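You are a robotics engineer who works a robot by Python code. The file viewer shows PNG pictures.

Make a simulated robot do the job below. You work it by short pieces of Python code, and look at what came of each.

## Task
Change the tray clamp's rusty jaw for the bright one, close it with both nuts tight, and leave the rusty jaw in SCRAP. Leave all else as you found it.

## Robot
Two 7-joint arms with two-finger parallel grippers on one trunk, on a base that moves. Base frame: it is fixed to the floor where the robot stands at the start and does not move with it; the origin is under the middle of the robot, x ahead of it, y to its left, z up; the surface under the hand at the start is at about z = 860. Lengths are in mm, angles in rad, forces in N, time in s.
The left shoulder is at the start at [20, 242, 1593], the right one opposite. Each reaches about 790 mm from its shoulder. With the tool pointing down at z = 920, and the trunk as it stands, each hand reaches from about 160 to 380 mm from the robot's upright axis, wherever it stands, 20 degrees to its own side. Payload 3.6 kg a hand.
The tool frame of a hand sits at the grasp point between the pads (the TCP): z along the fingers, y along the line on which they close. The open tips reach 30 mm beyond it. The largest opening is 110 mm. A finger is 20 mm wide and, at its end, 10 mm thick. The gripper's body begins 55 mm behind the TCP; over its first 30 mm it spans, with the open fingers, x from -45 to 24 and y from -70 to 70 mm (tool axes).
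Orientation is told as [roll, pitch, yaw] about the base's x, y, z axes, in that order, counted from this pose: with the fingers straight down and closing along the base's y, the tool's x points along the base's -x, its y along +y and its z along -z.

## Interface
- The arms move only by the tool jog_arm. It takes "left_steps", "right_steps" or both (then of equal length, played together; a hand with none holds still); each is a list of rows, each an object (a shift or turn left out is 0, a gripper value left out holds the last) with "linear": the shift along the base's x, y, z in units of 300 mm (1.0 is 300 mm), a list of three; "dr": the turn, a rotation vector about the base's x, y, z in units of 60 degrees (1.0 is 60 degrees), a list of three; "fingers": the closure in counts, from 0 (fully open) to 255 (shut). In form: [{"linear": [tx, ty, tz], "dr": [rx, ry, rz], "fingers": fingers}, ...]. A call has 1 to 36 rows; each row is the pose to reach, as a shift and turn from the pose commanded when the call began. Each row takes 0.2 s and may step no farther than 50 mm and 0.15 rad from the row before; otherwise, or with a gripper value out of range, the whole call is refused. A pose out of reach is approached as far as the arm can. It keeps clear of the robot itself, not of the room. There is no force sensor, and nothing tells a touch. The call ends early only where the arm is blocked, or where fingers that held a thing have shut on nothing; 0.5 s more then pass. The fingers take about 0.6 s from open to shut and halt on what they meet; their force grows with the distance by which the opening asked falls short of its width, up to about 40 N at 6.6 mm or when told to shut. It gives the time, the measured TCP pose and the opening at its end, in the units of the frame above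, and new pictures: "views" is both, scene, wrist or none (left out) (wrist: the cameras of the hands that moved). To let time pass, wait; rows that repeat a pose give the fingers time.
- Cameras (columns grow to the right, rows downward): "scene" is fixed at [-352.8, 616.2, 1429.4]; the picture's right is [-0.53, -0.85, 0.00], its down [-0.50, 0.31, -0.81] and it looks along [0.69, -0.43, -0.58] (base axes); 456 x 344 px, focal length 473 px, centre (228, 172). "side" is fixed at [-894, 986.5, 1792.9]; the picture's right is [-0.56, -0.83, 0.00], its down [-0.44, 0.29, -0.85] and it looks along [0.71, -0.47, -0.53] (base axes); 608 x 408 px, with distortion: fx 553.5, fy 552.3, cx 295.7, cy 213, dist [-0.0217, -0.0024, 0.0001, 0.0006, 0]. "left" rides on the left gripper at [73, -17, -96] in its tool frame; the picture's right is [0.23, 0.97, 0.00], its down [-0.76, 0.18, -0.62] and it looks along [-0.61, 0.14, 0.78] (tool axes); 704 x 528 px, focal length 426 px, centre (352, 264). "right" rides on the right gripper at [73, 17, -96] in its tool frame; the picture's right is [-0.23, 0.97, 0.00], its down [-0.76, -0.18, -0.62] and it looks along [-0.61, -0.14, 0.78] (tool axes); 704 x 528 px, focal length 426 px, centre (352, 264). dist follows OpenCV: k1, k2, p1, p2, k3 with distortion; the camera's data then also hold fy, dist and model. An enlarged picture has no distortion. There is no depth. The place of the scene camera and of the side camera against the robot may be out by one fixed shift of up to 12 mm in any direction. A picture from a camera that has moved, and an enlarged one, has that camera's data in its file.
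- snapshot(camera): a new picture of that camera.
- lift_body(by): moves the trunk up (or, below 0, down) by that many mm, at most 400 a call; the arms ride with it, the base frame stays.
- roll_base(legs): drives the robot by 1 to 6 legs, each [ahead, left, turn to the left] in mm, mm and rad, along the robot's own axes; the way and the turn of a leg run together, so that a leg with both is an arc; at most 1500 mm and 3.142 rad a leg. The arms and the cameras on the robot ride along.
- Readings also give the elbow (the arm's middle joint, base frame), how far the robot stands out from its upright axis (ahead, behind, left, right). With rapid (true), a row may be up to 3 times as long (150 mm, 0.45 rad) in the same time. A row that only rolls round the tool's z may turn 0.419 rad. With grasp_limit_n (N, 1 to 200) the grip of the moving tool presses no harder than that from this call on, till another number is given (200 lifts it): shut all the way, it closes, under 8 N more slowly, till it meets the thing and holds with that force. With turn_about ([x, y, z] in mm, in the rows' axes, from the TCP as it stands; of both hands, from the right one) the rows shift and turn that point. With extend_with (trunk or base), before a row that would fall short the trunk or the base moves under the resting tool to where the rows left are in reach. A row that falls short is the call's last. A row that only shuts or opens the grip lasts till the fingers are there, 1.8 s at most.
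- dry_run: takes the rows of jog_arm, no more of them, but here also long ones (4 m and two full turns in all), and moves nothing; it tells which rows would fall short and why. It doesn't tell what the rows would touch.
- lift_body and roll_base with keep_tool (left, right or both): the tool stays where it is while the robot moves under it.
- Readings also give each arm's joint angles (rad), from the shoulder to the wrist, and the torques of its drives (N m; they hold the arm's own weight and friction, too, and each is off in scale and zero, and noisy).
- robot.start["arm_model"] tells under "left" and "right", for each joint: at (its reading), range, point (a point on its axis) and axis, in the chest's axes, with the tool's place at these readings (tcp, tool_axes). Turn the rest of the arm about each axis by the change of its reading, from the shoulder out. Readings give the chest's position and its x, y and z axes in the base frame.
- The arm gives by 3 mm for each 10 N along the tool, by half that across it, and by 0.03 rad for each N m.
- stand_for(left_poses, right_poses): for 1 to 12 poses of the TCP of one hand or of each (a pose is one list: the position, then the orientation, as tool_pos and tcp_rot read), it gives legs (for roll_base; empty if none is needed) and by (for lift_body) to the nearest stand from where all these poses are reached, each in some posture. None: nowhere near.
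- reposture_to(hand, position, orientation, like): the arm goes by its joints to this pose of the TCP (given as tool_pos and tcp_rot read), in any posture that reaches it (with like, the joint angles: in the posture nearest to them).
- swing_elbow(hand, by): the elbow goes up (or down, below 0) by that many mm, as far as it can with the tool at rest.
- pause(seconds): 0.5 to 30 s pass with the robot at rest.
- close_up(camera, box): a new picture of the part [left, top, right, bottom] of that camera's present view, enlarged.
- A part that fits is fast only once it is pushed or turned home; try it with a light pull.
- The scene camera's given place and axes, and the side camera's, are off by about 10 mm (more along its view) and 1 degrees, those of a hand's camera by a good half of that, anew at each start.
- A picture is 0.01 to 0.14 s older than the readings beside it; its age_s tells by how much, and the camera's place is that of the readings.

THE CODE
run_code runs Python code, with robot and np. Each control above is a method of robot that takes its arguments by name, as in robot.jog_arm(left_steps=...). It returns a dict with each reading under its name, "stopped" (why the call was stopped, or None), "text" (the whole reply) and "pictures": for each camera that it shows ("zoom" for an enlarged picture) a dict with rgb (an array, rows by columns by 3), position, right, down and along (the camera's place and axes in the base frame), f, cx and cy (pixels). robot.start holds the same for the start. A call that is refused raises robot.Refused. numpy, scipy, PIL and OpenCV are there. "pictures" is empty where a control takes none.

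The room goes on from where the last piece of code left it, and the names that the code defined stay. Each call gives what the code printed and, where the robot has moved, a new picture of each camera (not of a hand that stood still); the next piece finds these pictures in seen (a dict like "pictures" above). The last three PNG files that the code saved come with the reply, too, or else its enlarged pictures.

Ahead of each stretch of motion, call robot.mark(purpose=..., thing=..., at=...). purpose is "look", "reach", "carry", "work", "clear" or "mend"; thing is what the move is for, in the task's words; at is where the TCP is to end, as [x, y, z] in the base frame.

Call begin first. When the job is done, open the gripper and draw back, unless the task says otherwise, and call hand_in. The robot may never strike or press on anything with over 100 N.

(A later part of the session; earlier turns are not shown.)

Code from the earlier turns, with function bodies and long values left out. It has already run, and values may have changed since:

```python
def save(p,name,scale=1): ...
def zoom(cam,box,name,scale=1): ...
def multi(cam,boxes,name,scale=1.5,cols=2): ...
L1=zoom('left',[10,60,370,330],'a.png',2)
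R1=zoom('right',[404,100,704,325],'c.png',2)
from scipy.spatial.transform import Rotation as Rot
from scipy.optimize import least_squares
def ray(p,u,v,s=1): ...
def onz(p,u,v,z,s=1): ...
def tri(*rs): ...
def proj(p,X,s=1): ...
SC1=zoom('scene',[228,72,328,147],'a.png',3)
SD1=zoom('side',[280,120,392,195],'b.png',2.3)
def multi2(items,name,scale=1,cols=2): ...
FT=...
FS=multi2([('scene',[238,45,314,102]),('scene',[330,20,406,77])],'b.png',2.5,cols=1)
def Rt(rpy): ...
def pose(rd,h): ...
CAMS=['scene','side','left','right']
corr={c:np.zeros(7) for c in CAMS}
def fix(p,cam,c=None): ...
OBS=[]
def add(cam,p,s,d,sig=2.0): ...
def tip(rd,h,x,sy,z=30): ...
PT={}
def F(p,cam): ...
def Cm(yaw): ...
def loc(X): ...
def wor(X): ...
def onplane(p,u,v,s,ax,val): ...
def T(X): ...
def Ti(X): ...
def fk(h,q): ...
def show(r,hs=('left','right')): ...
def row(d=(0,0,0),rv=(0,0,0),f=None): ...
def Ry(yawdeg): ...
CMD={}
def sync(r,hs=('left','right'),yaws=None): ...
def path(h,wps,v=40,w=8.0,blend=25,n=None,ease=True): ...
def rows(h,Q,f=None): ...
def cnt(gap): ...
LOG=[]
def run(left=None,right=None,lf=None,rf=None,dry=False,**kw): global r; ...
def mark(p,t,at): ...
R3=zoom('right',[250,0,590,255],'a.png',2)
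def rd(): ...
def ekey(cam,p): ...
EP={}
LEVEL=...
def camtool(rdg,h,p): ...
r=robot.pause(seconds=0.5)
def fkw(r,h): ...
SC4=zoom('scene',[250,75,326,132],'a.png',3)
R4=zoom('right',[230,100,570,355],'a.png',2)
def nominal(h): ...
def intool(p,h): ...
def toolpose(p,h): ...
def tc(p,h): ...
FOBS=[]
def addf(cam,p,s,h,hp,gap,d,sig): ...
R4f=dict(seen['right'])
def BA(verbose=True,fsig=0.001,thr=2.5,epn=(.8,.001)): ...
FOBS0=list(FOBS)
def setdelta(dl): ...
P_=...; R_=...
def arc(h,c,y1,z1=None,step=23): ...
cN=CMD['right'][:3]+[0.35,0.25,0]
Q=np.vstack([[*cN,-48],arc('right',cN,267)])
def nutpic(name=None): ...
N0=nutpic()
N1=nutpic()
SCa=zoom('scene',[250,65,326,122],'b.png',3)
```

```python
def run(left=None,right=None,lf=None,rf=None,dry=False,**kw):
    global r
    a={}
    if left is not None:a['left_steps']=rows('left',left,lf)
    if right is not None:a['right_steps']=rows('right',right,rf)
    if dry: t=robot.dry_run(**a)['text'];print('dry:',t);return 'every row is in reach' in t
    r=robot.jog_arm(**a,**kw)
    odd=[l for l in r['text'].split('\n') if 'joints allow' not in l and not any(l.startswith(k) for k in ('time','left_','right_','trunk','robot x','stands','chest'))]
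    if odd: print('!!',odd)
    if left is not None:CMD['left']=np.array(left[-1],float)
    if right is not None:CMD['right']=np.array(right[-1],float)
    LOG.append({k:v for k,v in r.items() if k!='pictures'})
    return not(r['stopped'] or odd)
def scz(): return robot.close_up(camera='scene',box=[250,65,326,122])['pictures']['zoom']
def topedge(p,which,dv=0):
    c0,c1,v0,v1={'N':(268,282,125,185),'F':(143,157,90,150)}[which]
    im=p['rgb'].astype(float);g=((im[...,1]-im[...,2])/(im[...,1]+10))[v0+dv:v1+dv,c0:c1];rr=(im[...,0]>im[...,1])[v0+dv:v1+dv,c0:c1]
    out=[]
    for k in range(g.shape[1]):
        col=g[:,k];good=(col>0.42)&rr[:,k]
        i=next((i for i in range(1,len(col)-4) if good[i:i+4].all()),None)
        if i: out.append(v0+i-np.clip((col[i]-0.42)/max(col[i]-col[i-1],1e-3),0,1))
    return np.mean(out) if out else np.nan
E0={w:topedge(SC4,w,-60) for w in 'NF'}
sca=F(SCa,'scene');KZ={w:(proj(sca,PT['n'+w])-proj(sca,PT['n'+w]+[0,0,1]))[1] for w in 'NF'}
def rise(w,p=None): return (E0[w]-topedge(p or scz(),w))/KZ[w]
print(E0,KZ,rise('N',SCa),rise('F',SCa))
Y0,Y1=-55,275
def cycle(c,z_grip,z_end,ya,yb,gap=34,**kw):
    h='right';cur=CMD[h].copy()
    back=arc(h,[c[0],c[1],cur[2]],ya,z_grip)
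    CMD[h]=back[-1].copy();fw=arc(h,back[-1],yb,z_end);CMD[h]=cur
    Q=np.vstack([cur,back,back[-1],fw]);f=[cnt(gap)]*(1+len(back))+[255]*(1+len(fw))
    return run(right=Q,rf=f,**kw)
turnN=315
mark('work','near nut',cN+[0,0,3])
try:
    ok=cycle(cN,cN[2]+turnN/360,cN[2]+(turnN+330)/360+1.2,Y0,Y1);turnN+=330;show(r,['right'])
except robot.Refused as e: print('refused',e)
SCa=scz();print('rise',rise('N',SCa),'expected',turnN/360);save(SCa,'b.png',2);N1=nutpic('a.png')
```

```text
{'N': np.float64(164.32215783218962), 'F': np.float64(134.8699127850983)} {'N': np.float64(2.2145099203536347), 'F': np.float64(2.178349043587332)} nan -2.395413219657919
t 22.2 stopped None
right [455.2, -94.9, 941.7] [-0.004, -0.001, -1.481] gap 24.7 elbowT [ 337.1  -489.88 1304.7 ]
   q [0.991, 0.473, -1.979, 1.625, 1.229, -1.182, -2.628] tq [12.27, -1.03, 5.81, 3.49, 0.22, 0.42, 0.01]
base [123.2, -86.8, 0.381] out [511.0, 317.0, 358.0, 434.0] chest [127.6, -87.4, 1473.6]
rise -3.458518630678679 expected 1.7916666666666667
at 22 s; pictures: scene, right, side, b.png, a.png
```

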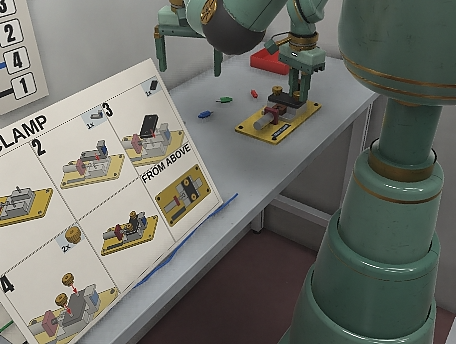

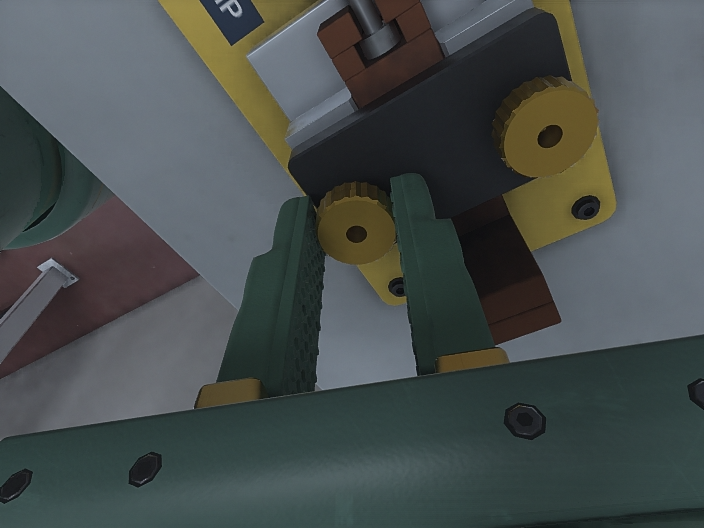

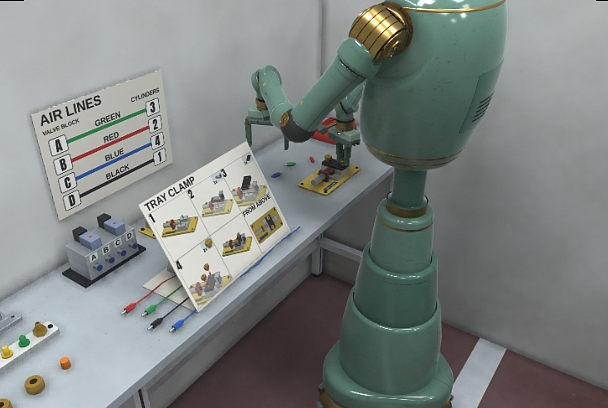

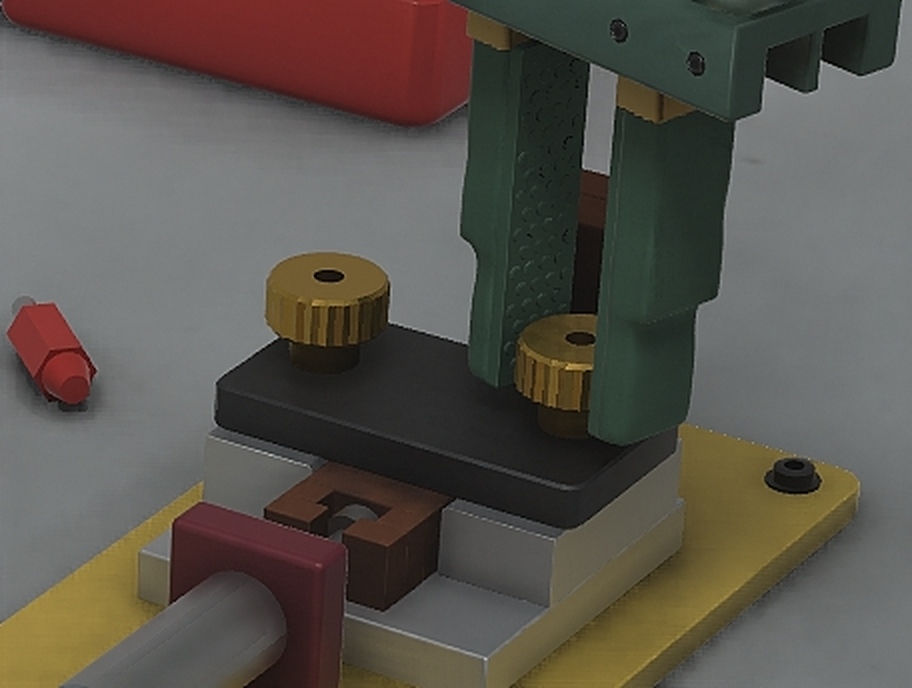

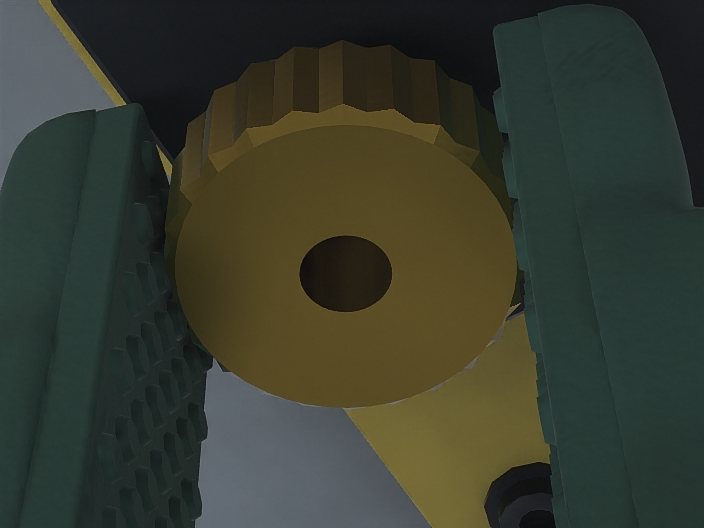

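```python
from scipy import ndimage as ndi
def holev(p,w,dv=0,top=60):
    u0,v0={'N':(290,173),'F':(164,138)}[w]
    im=p['rgb'].astype(float)[...,0];col=im[:,u0-4:u0+3].mean(1)
    vs=np.arange(max(v0+dv-top,10),v0+dv+5)
    def brass(v): 
        c=p['rgb'][v,u0-4:u0+3].astype(float).mean(0);return c[0]-c[2] if c[1]>0.62*c[0] else 0
    sc=[min(brass(v-6),brass(v+6))-col[v-1:v+2].mean() for v in vs];v=vs[int(np.argmax(sc))]
    seg=col[v-6:v+7];bg=np.linspace(seg[0],seg[-1],13);wt=np.clip((bg-seg)/(bg-col[v-1:v+2].mean())-0.15,0,0.6)
    return (wt*np.arange(v-6,v+7)).sum()/wt.sum()-dv
E0={w:holev(SC4,w,-60) for w in 'NF'}
def rise(w,p=None): return (E0[w]-holev(p or scz(),w))/KZ[w]
print(E0,rise('N'),rise('F'))
mark('work','near nut',cN+[0,0,4])
ok=cycle(cN,cN[2]+turnN/360,cN[2]+(turnN+330)/360+1.5,Y0,Y1);turnN+=330;show(r,['right'])
SCa=scz();print('rise',rise('N',SCa),'expected',turnN/360);save(SCa,'b.png',2);N1=nutpic('a.png')
```

```text
{'N': np.float64(172.85564655020914), 'F': np.float64(137.5)} 1.8144427292580023 0.0
t 30.0 stopped None
right [453.3, -93.5, 943.6] [-0.001, 0.0, -1.478] gap 24.7 elbowT [ 336.55 -491.49 1302.8 ]
   q [0.991, 0.476, -1.976, 1.635, 1.223, -1.189, -2.623] tq [12.98, 0.13, 4.69, 3.72, 0.24, -0.25, -0.01]
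base [123.2, -86.7, 0.381] out [512.0, 317.0, 358.0, 435.0] chest [128.1, -85.8, 1472.7]
rise 2.7355158729045295 expected 2.7083333333333335
at 30 s; pictures: scene, side, b.png, a.png
```

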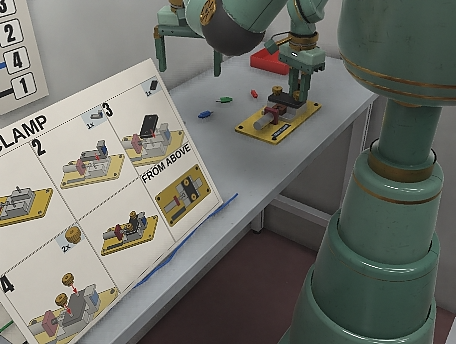

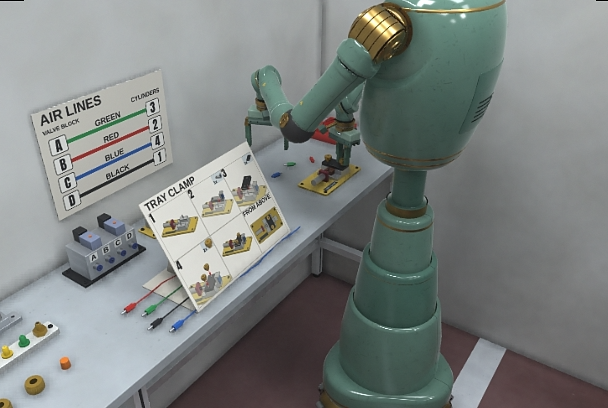

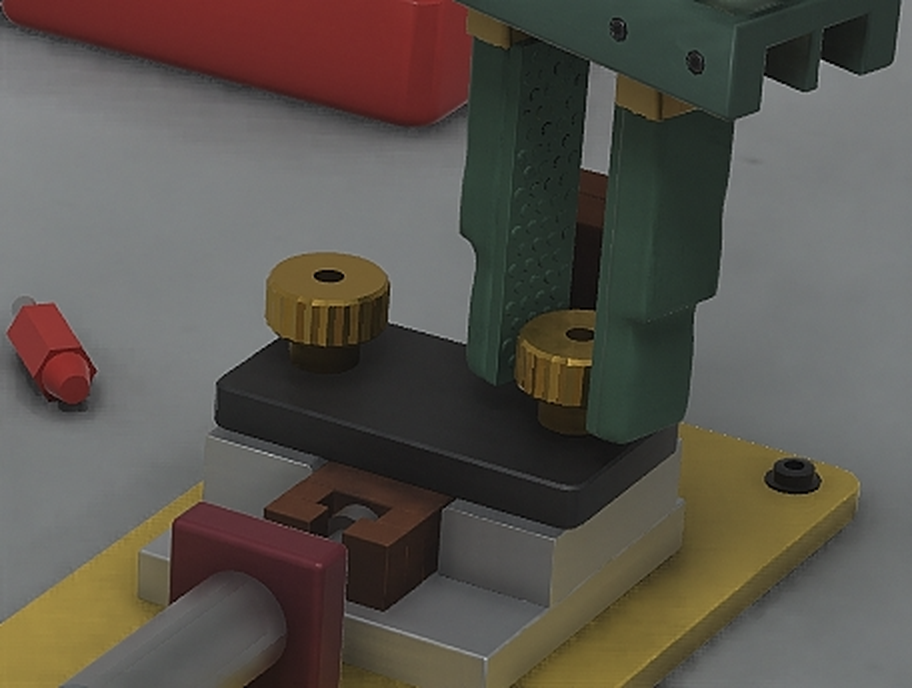

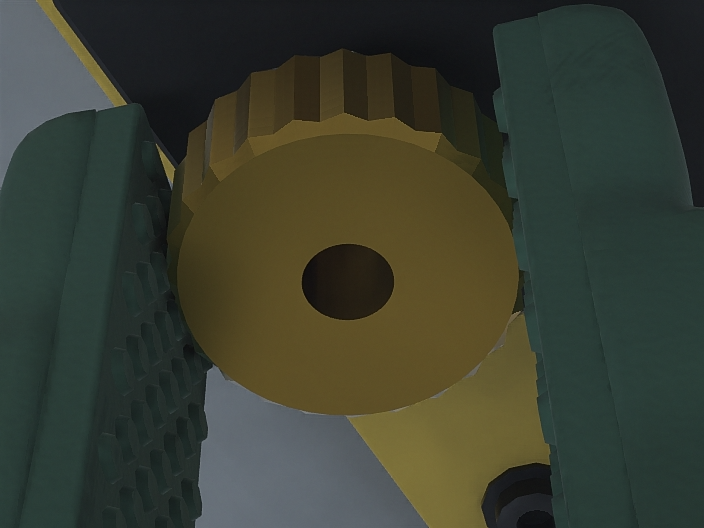

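```python
for k in range(4):
    mark('work','near nut',cN+[0,0,(turnN+330)/360+1.5])
    ok=cycle(cN,cN[2]+turnN/360,cN[2]+(turnN+330)/360+1.5,Y0,Y1);turnN+=330
    SCa=scz();h_=rise('N',SCa);print(r['time'],'rise',round(h_,2),'expected',round(turnN/360,2),r['right_tool_pos'],r['right_finger_gap'],r['right_joint torques'])
    if not ok or abs(h_-turnN/360)>0.3: break
save(SCa,'b.png',3);N1=nutpic('a.png')
```

```text
38.3 rise 3.64 expected 3.62 [454.0, -95.1, 944.4] 24.7 [15.09, -1.52, 6.97, 4.12, 0.15, 0.22, -0.01]
46.3 rise 6.7 expected 4.54 [454.3, -94.2, 948.4] 24.7 [12.44, 0.84, 5.31, 2.99, 0.02, 0.03, 0.06]
at 46 s; pictures: scene, right, side, b.png, a.png
```

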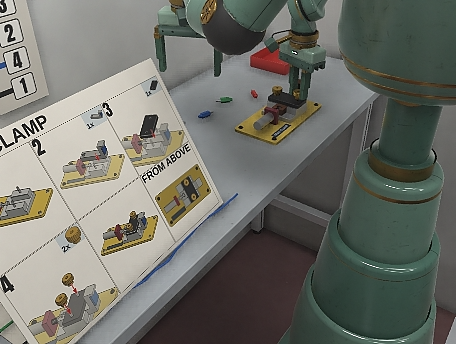

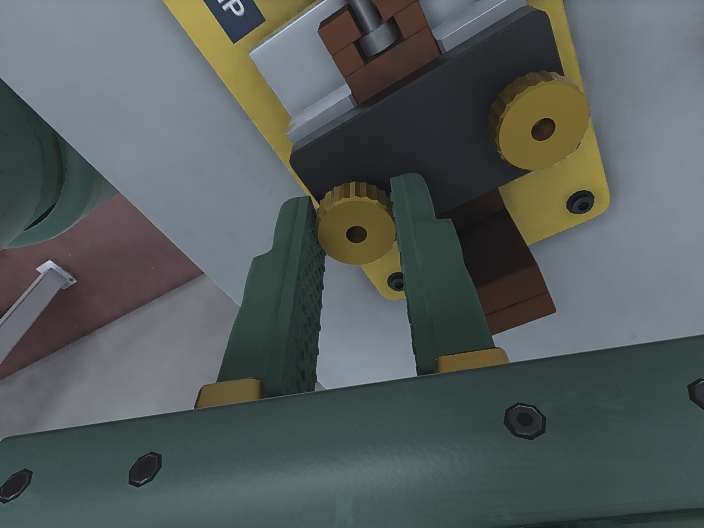

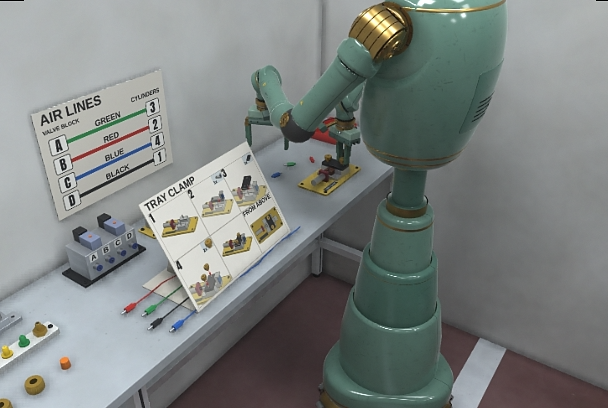

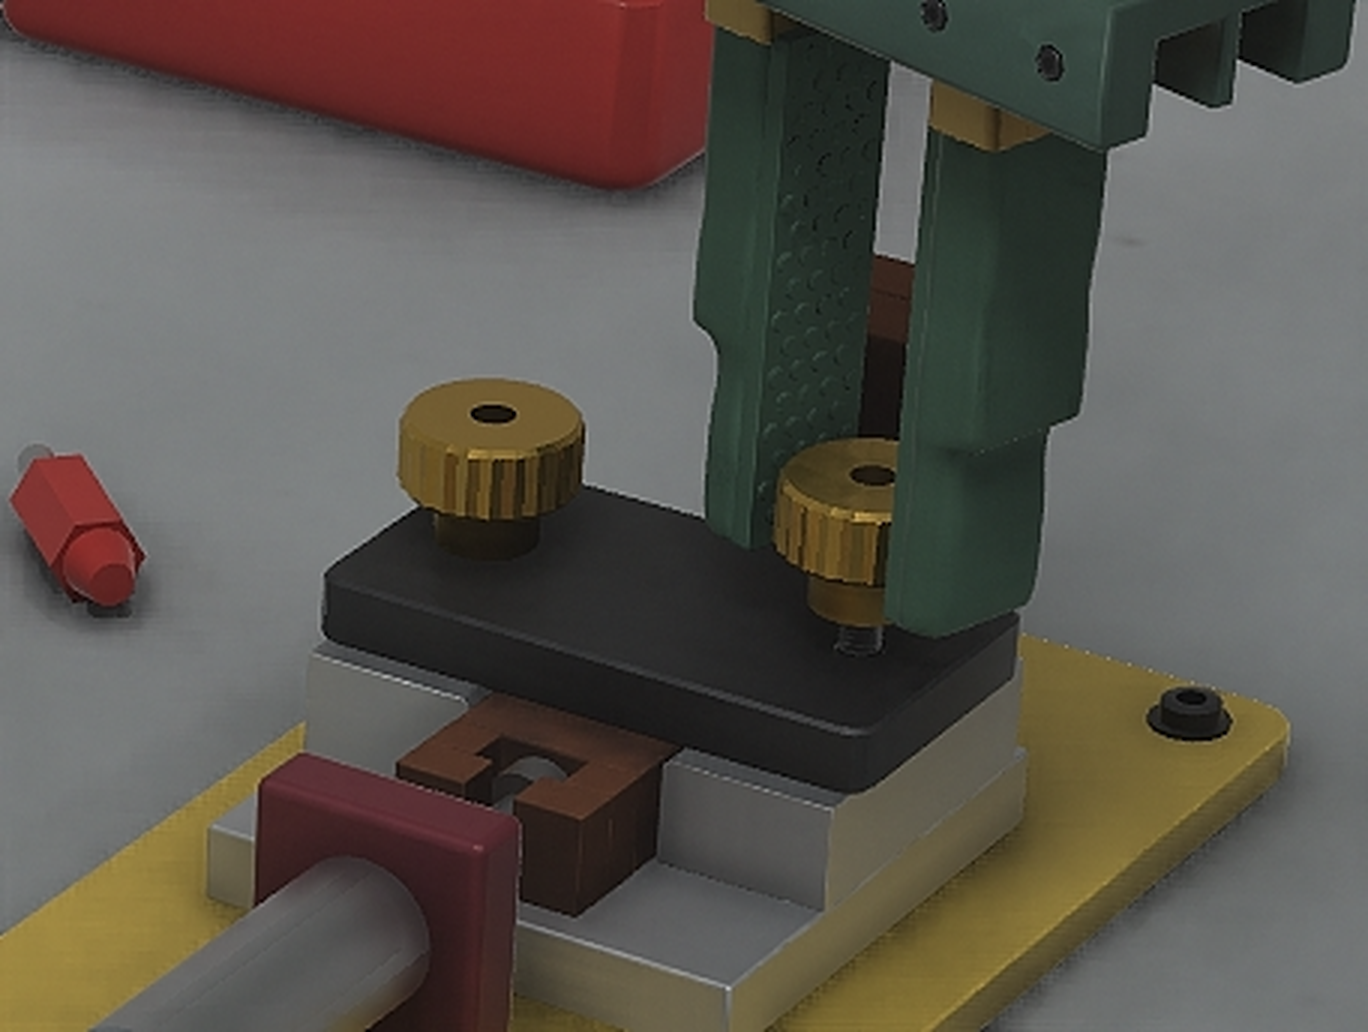

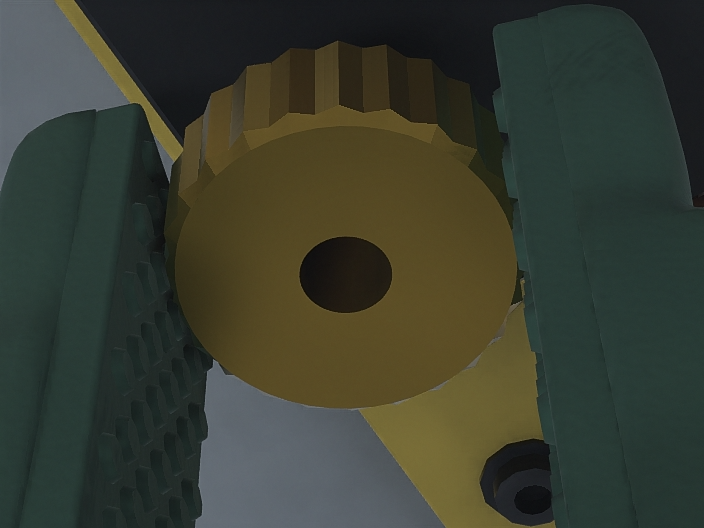

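```python
N_free=N1; 
nN,nF=PT['nN'].copy(),PT['nF'].copy();O=(nN+nF)/2;O[2]=0
d=(PT['S1']+PT['S2'])/2-(PT['S3']+PT['S4'])/2;yaw=np.arctan2(d[1],d[0])-np.pi/2;print('yaw',np.degrees(yaw),O)
for n in ('LA','B1','G1','K1','J1','N1','N3','N5','RP'): print(n,loc(PT[n]))
sc1=F(SC1,'scene');sc4=F(SC4,'scene')
print('stud at cover',onplane(F(SCa,'scene'),860,648,3,1,0))
print('hub front bottom',onplane(sc4,860,487,3,1,7*np.sin(np.radians(63))))
E=zoom('scene',[228,100,304,157],'a.png',3)
```

```text
yaw 22.297824479696633 [482.35 -82.66   0.  ]
LA [-33.03  58.31 868.04]
B1 [-41.72  53.51 879.31]
G1 [ 41.73  27.66 896.  ]
K1 [ 14.77  48.95 894.96]
J1 [ 14.59 -40.19 931.65]
N1 [119.15 262.75 859.89]
N3 [ 69.14 352.4  875.62]
N5 [112.42 274.43 911.78]
RP [109.5  -26.82 865.92]
stud at cover [-30.22   0.   905.35]
hub front bottom [-33.57   6.24 905.92]
at 46 s; pictures: a.png
```

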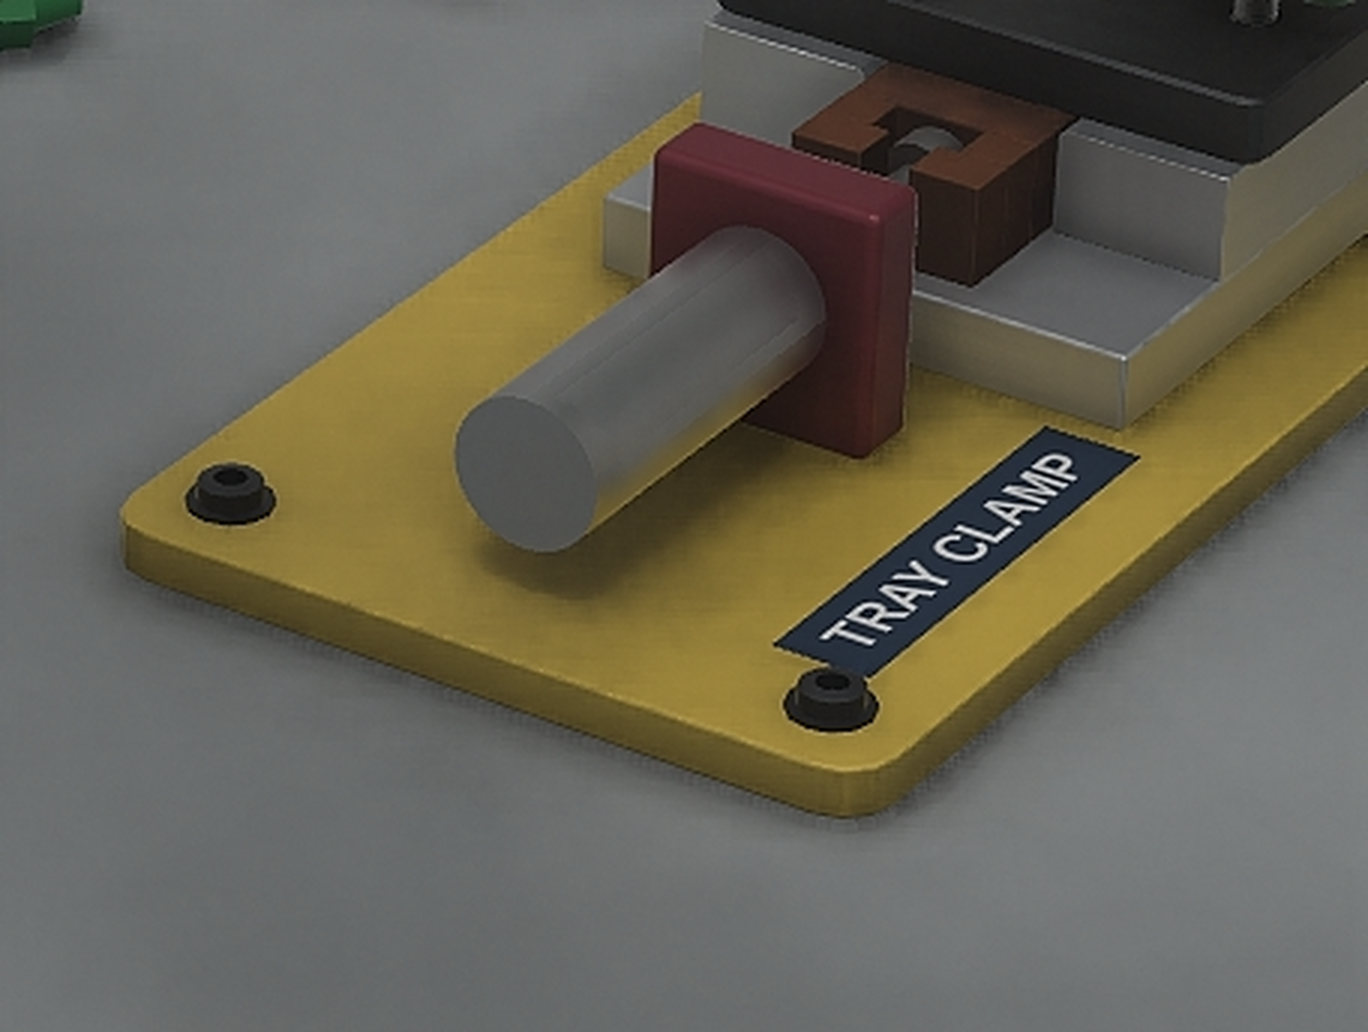

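```python
print(T(O))
pN=wor([-45,-125,895.3]);pF=wor([10,-125,895.3])
c=CMD['right'].copy()
up=np.array([[c[0],c[1],c[2]+6,c[3]],[c[0],c[1],c[2]+16,c[3]]])
CMD['right']=up[-1].copy()
Q=path('right',[[c[0],c[1],985,270],[pN[0],pN[1],975,235],[pN[0],pN[1],pN[2]+5,215]],v=35,blend=30)
CMD['right']=c
Q=np.vstack([up,Q,[*pN,215]]);print(len(Q))
if run(right=Q,dry=True):
    mark('carry','near nut',pN);ok=run(right=Q);show(r,['right'])
N1=nutpic('a.png');E=zoom('scene',[270,60,370,135],'b.png',3)
```

```text
[ 414.92 -259.49    0.  ]
12
dry: every row is in reach
t 49.1 stopped None
right [486.9, -216.7, 895.4] [0.002, 0.0, -2.531] gap 24.7 elbowT [ 270.52 -560.88 1291.6 ]
   q [0.812, 0.744, -1.874, 1.546, 1.086, -0.969, -1.913] tq [9.58, 2.55, 3.54, 1.54, -0.06, 0.21, 0.04]
base [123.2, -86.8, 0.381] out [511.0, 317.0, 358.0, 506.0] chest [126.8, -86.7, 1473.5]
at 49 s; pictures: scene, right, side, a.png, b.png
```

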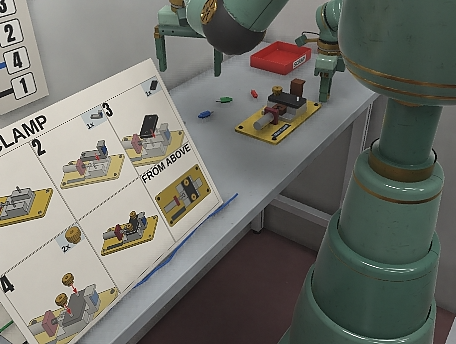

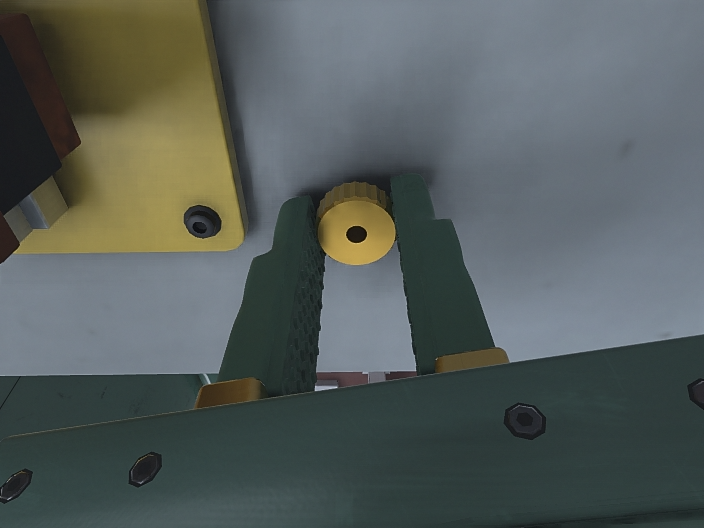

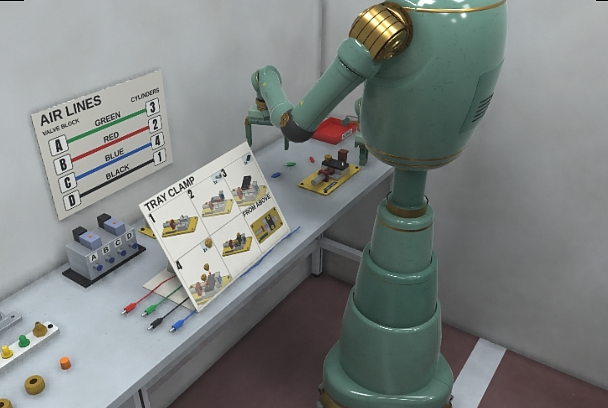

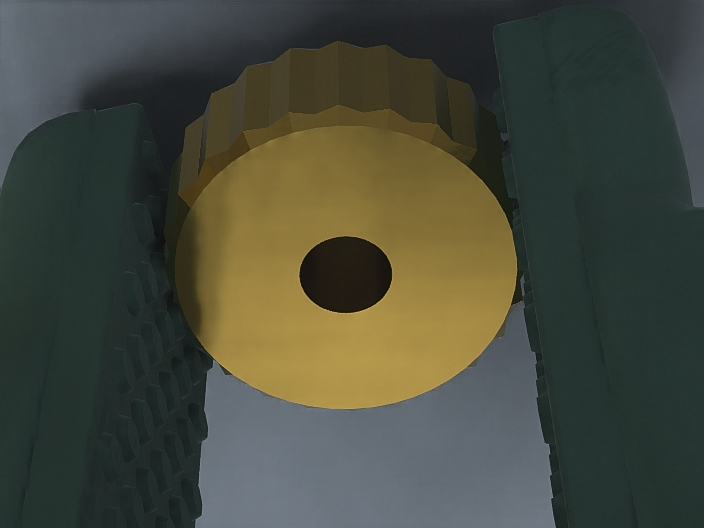

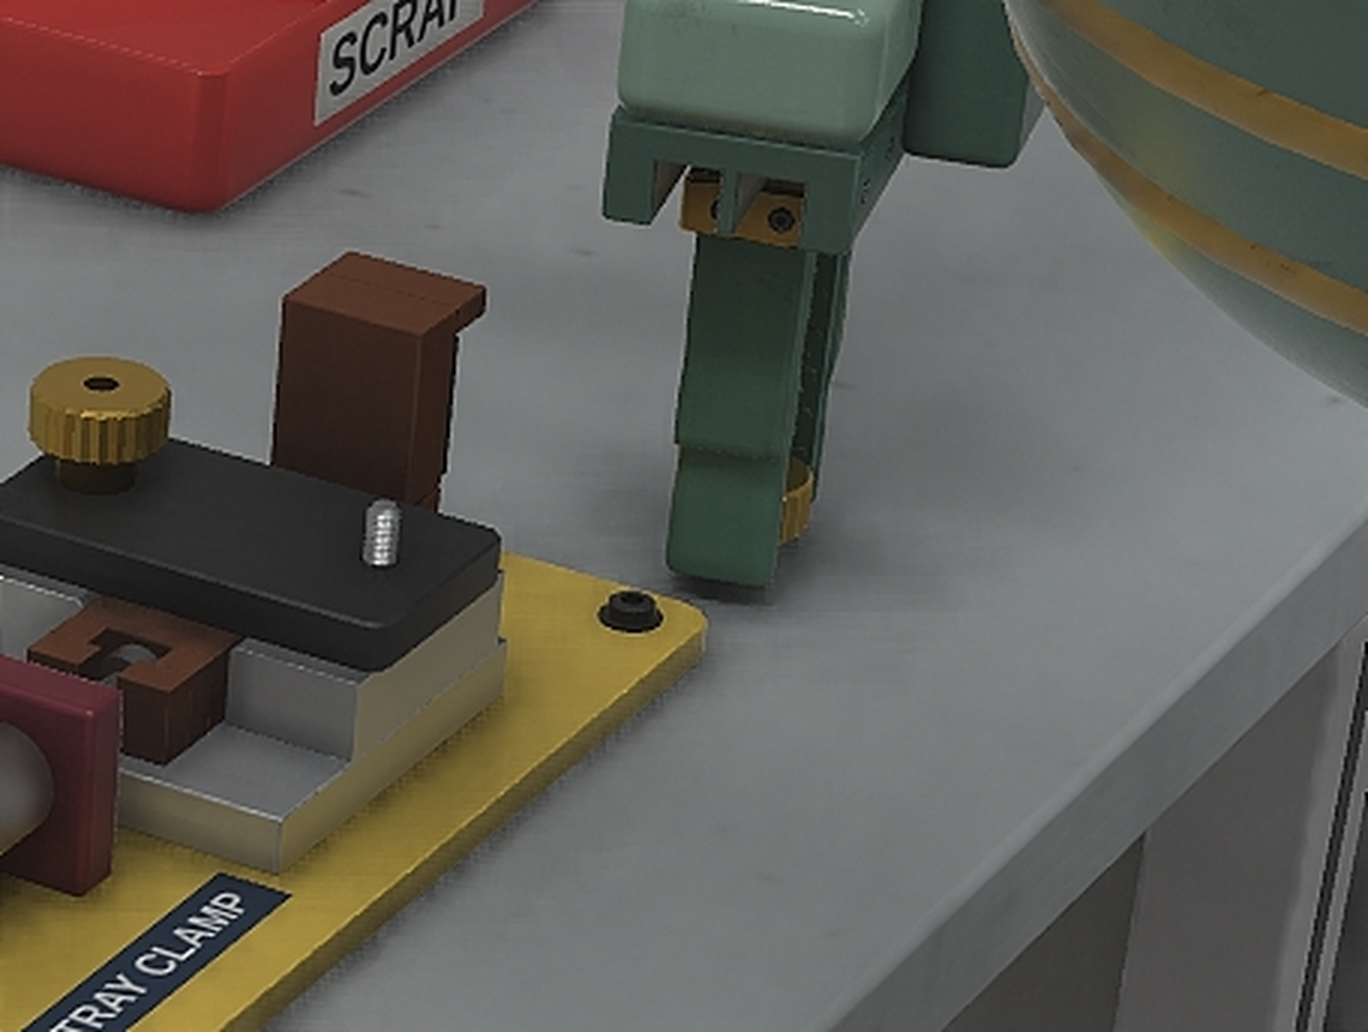

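```python
mark('clear','near nut',pN)
run(right=[CMD['right']],rf=cnt(40));N2=nutpic()
cF=cN+(nF-nN)*[1,1,0]
Q=path('right',[[pN[0],pN[1],995,150],[cF[0],cF[1],995,5],[cF[0],cF[1],cF[2],-55]],v=28,w=20,blend=35);print(len(Q))
if run(right=Q,dry=True):
    mark('reach','far nut',cF);ok=run(right=Q,rapid=True);show(r,['right'])
N1=nutpic();save({'rgb':np.hstack([N2['rgb'],N1['rgb']])},'a.png');E=zoom('scene',[250,60,350,135],'b.png',3)
```

```text
15
dry: every row is in reach
t 53.5 stopped None
right [509.5, -70.4, 941.0] [-0.002, 0.001, -0.963] gap 39.7 elbowT [ 279.26 -473.68 1236.4 ]
   q [0.62, 0.421, -1.297, 1.407, 1.183, -1.522, 2.775] tq [12.35, -0.08, 4.71, 4.0, 0.02, -0.08, 0.04]
base [123.2, -86.8, 0.381] out [511.0, 317.0, 358.0, 418.0] chest [126.4, -86.5, 1472.1]
at 53 s; pictures: scene, right, side, a.png, b.png
```

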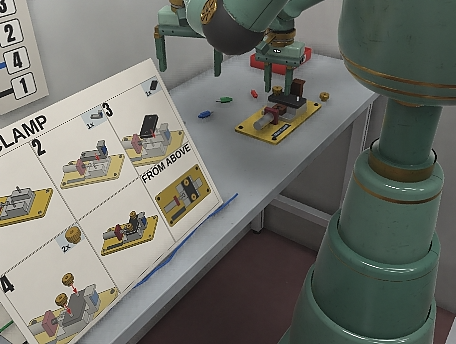

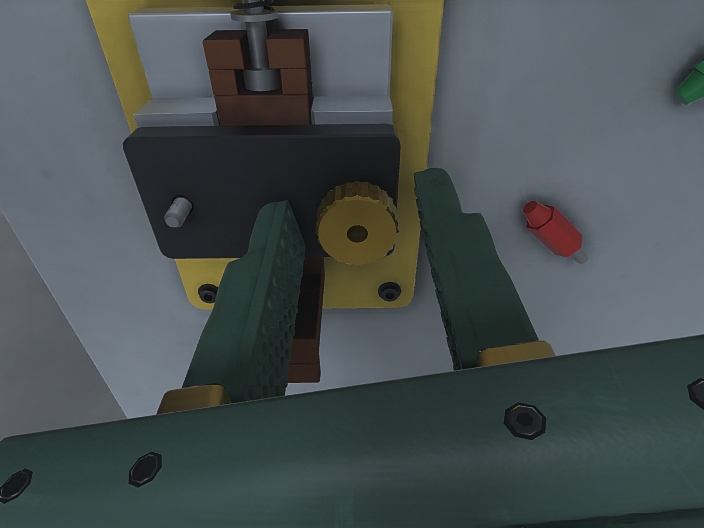

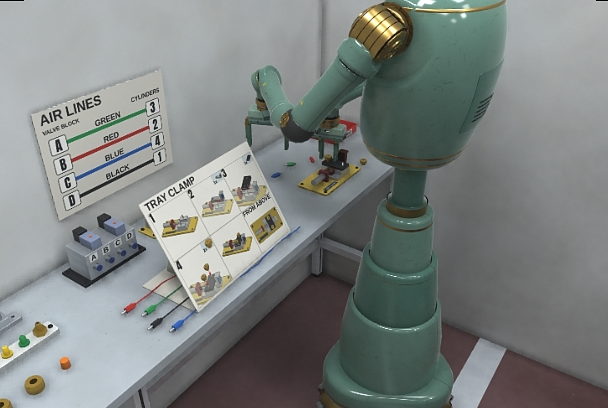

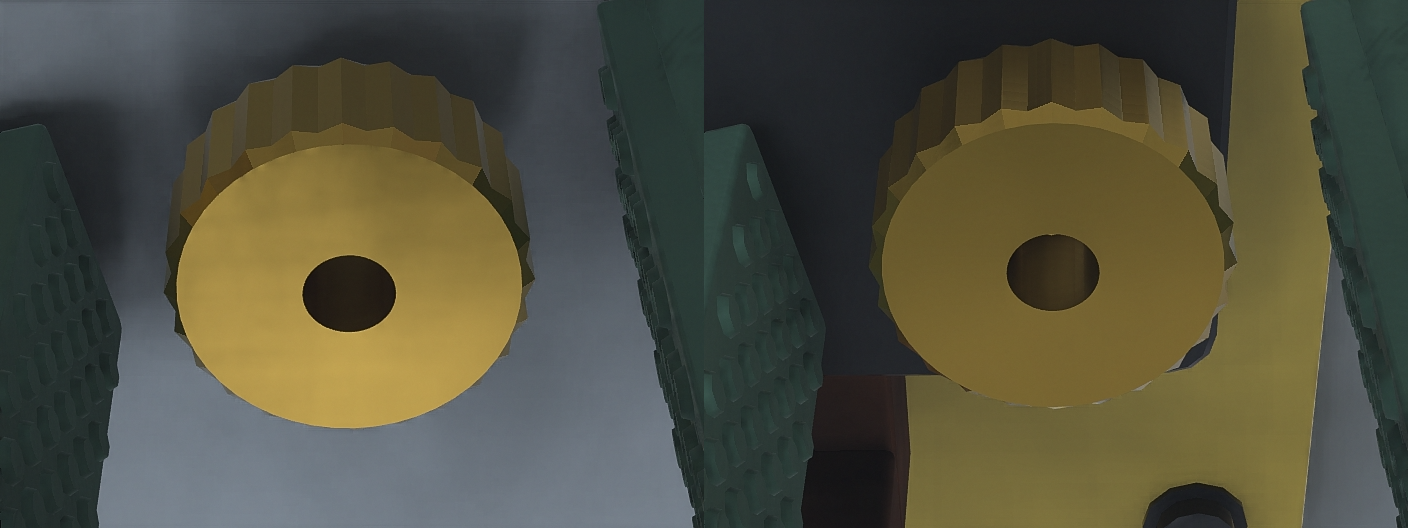

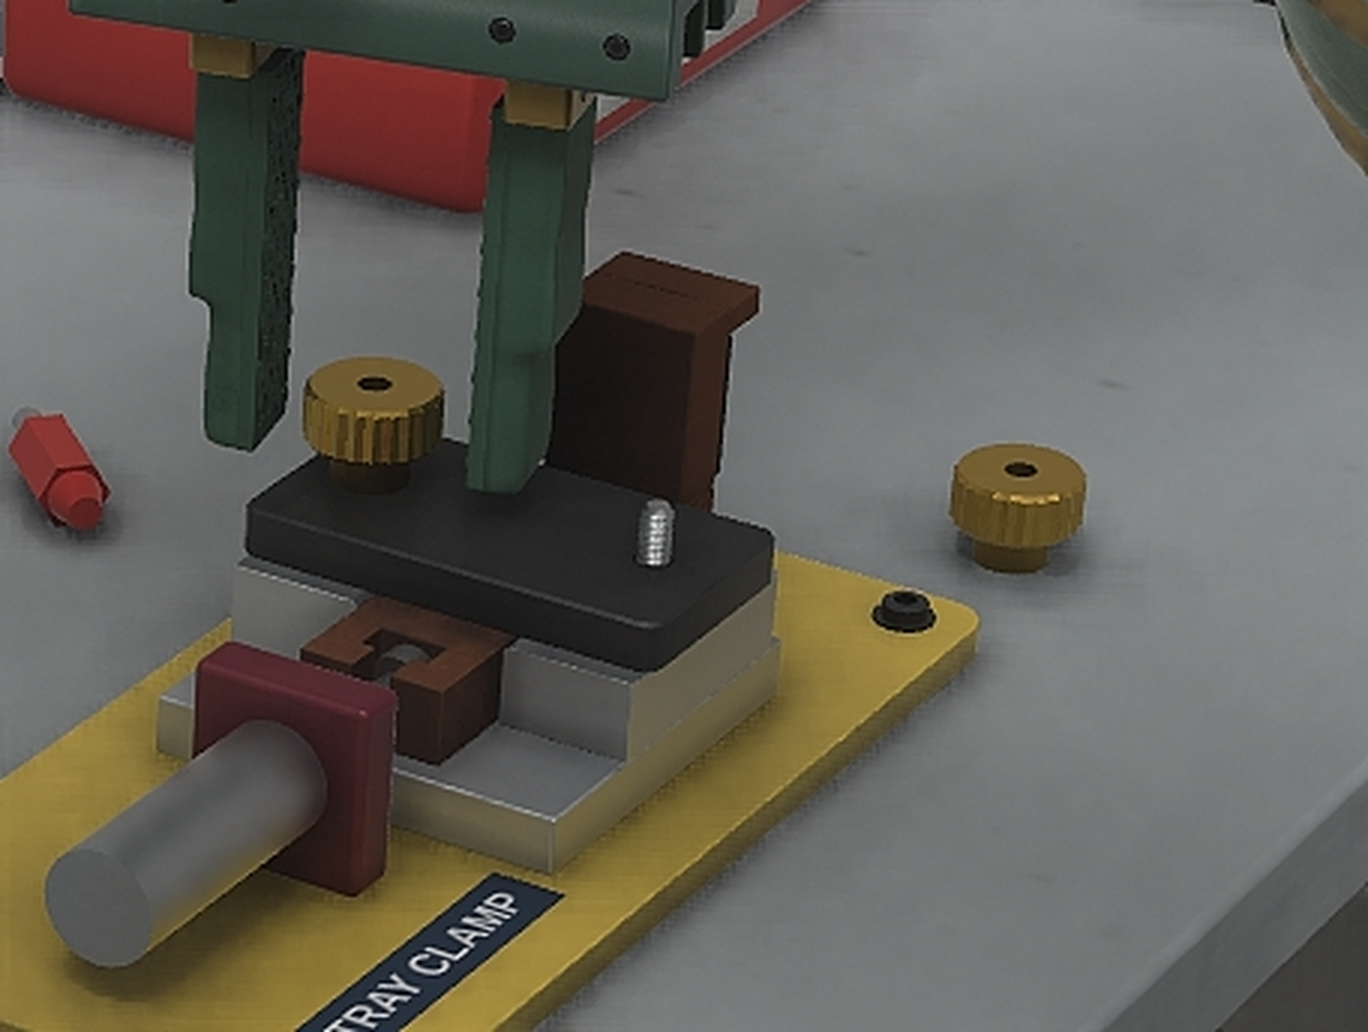

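```python
R5=robot.close_up(camera='right',box=[100,0,460,270])['pictures']['zoom'];R5f=dict(seen['right']);E_nutN=E
mark('work','far nut',cF+[0,0,1])
Q=np.vstack([CMD['right'],arc('right',cF,Y1,cF[2]+0.92)]);ok=run(right=Q,rf=255);turnF=330
print('rise',rise('F'),r['right_finger_gap'])
for k in range(5):
    if not ok: break
    mark('work','far nut',cF+[0,0,(turnF+330)/360+1])
    ok=cycle(cF,cF[2]+turnF/360,cF[2]+(turnF+330)/360+(1.3 if turnF>900 else 0),Y0,Y1);turnF+=330
    SCa=scz();h_=rise('F',SCa);print(r['time'],'rise',round(h_,2),'expected',round(turnF/360,2),r['right_tool_pos'],r['right_finger_gap'],r['stands out'])
    if abs(h_-turnF/360)>0.4: break
save(SCa,'b.png',3);N1=nutpic('a.png')
```

```text
rise 0.9181265077273402 24.4
65.6 rise 1.84 expected 1.83 [511.3, -70.8, 942.7] 24.4 [511.0, 317.0, 358.0, 417.0]
74.5 rise 2.75 expected 2.75 [509.8, -70.8, 943.0] 24.4 [511.0, 317.0, 358.0, 416.0]
82.7 rise 3.67 expected 3.67 [509.8, -71.4, 944.8] 24.4 [511.0, 317.0, 358.0, 418.0]
90.8 rise 5.49 expected 4.58 [510.2, -72.7, 947.7] 24.4 [511.0, 317.0, 358.0, 417.0]
at 91 s; pictures: scene, right, side, b.png, a.png
```

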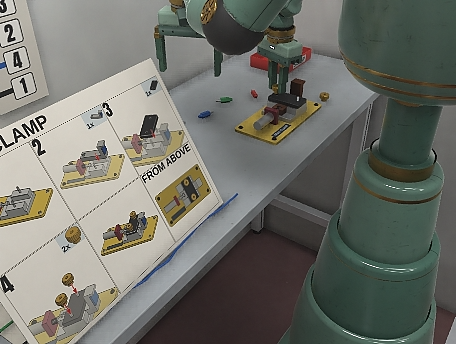

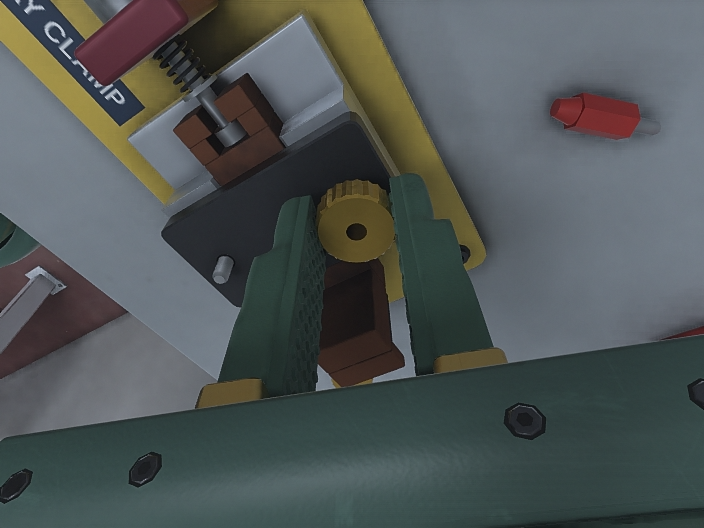

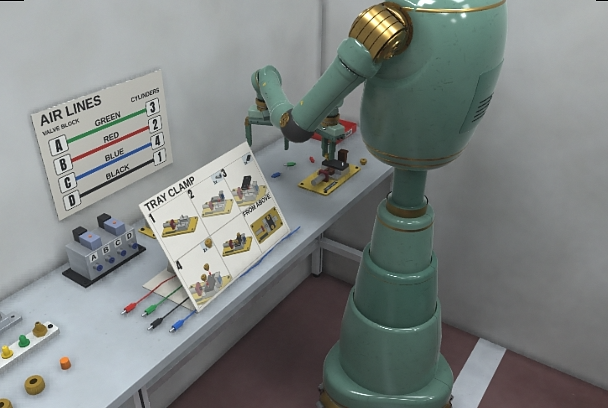

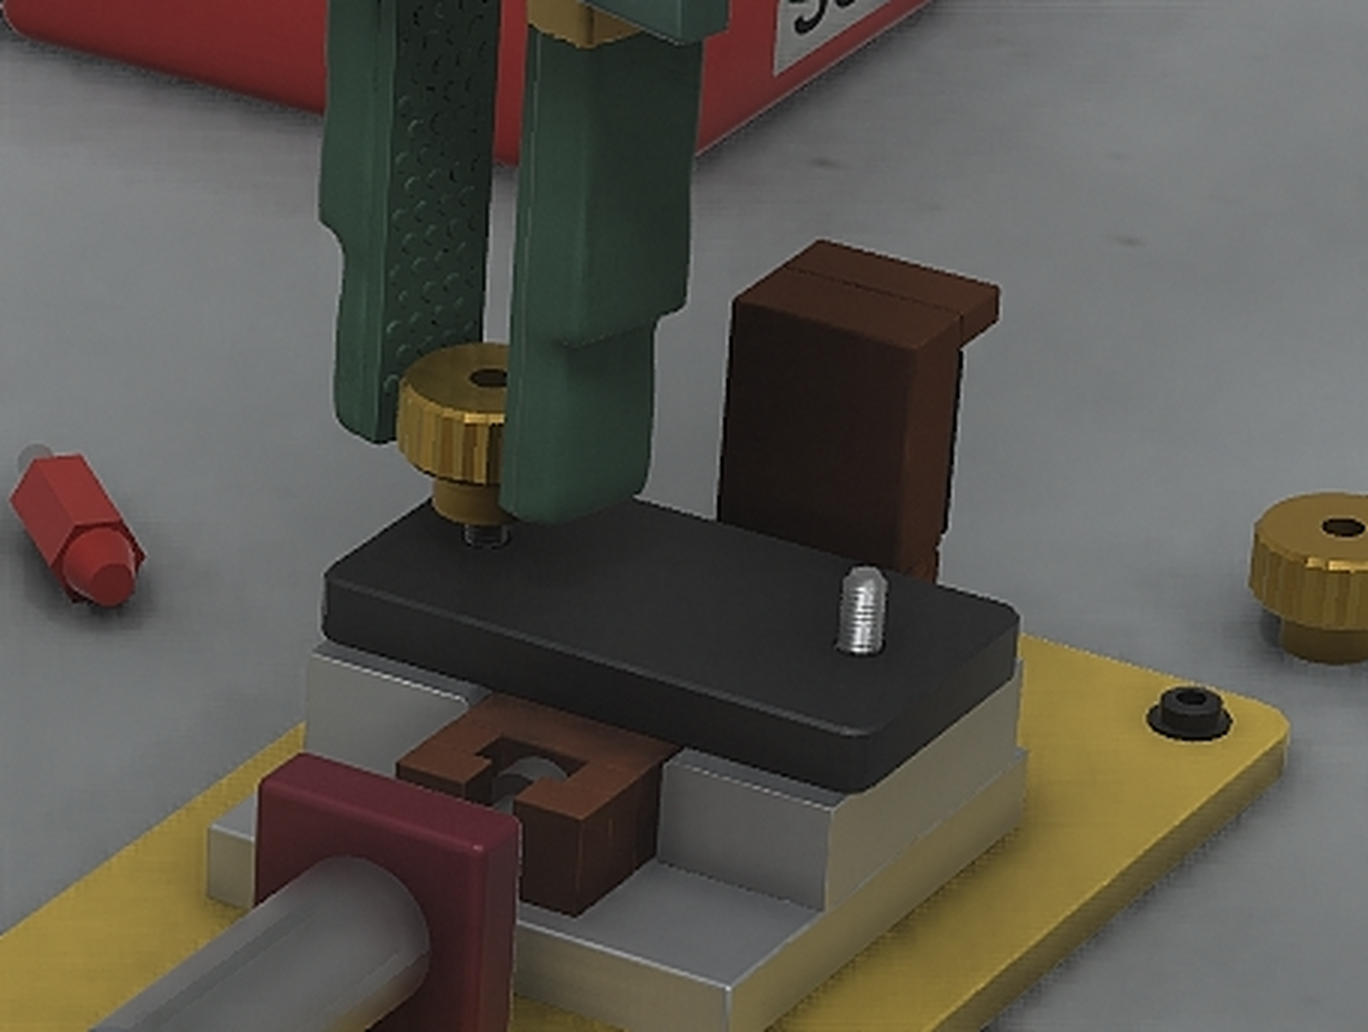

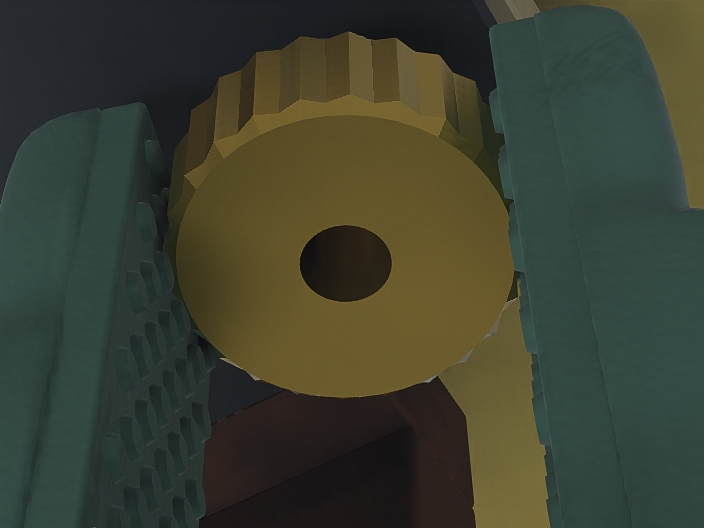

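```python
pF=wor([10,-125,897.3])
c=CMD['right'].copy()
up=np.array([[c[0],c[1],c[2]+5,c[3]],[c[0],c[1],c[2]+16,c[3]]])
CMD['right']=up[-1].copy()
Q=path('right',[[c[0],c[1],990,268],[pF[0],pF[1],985,232],[pF[0],pF[1],pF[2]+5,205]],v=35,blend=28)
CMD['right']=c
Q=np.vstack([up,Q,[*pF,205]]);print(len(Q))
ok=run(right=Q,dry=True)
if ok:
    mark('carry','far nut',pF);ok=run(right=Q);show(r,['right'])
N1=nutpic()
if ok and r['right_finger_gap']>23:
    mark('clear','far nut',pF);run(right=[CMD['right']],rf=cnt(40));N2=nutpic()
    YC=np.degrees(yaw)+90
    cC=(cN+cF)/2
    Q=path('right',[[pF[0],pF[1],990,185],[cC[0],cC[1],990,YC+5],[cC[0],cC[1],945,YC]],v=32,blend=30);print(len(Q))
    f=[cnt(40) if q[2]<975 and i<len(Q)/2 else cnt(100) for i,q in enumerate(Q)]
    if run(right=Q,dry=True):
        mark('reach','cover of the tray clamp',[cC[0],cC[1],928.5]);ok=run(right=Q,rf=f);show(r,['right'])
    save({'rgb':np.hstack([N1['rgb'],N2['rgb']])},'a.png')
E=zoom('scene',[250,60,350,135],'b.png',3);R6=zoom('right',[170,60,570,360],'c.png',2)
```

```text
13
dry: every row is in reach
t 93.7 stopped None
right [539.4, -193.0, 897.1] [0.002, 0.0, -2.701] gap 24.4 elbowT [ 294.95 -538.47 1293.9 ]
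   q [0.866, 0.66, -1.84, 1.367, 1.271, -0.962, -1.932] tq [12.53, 3.34, 4.81, 2.22, -0.13, 0.02, 0.05]
base [123.2, -86.8, 0.381] out [511.0, 317.0, 358.0, 484.0] chest [127.2, -86.1, 1473.5]
14
dry: every row is in reach
t 97.5 stopped None
right [482.1, -83.6, 946.1] [-0.001, 0.0, 1.961] gap 100.2 elbowT [ 315.56 -493.21 1278.  ]
   q [0.852, 0.489, -1.71, 1.541, 1.251, -1.328, 0.058] tq [12.21, 0.87, 5.02, 3.21, -0.11, 0.02, 0.03]
base [123.2, -86.8, 0.381] out [511.0, 317.0, 358.0, 431.0] chest [126.4, -86.1, 1472.0]
at 98 s; pictures: scene, right, side, a.png, b.png, c.png
```

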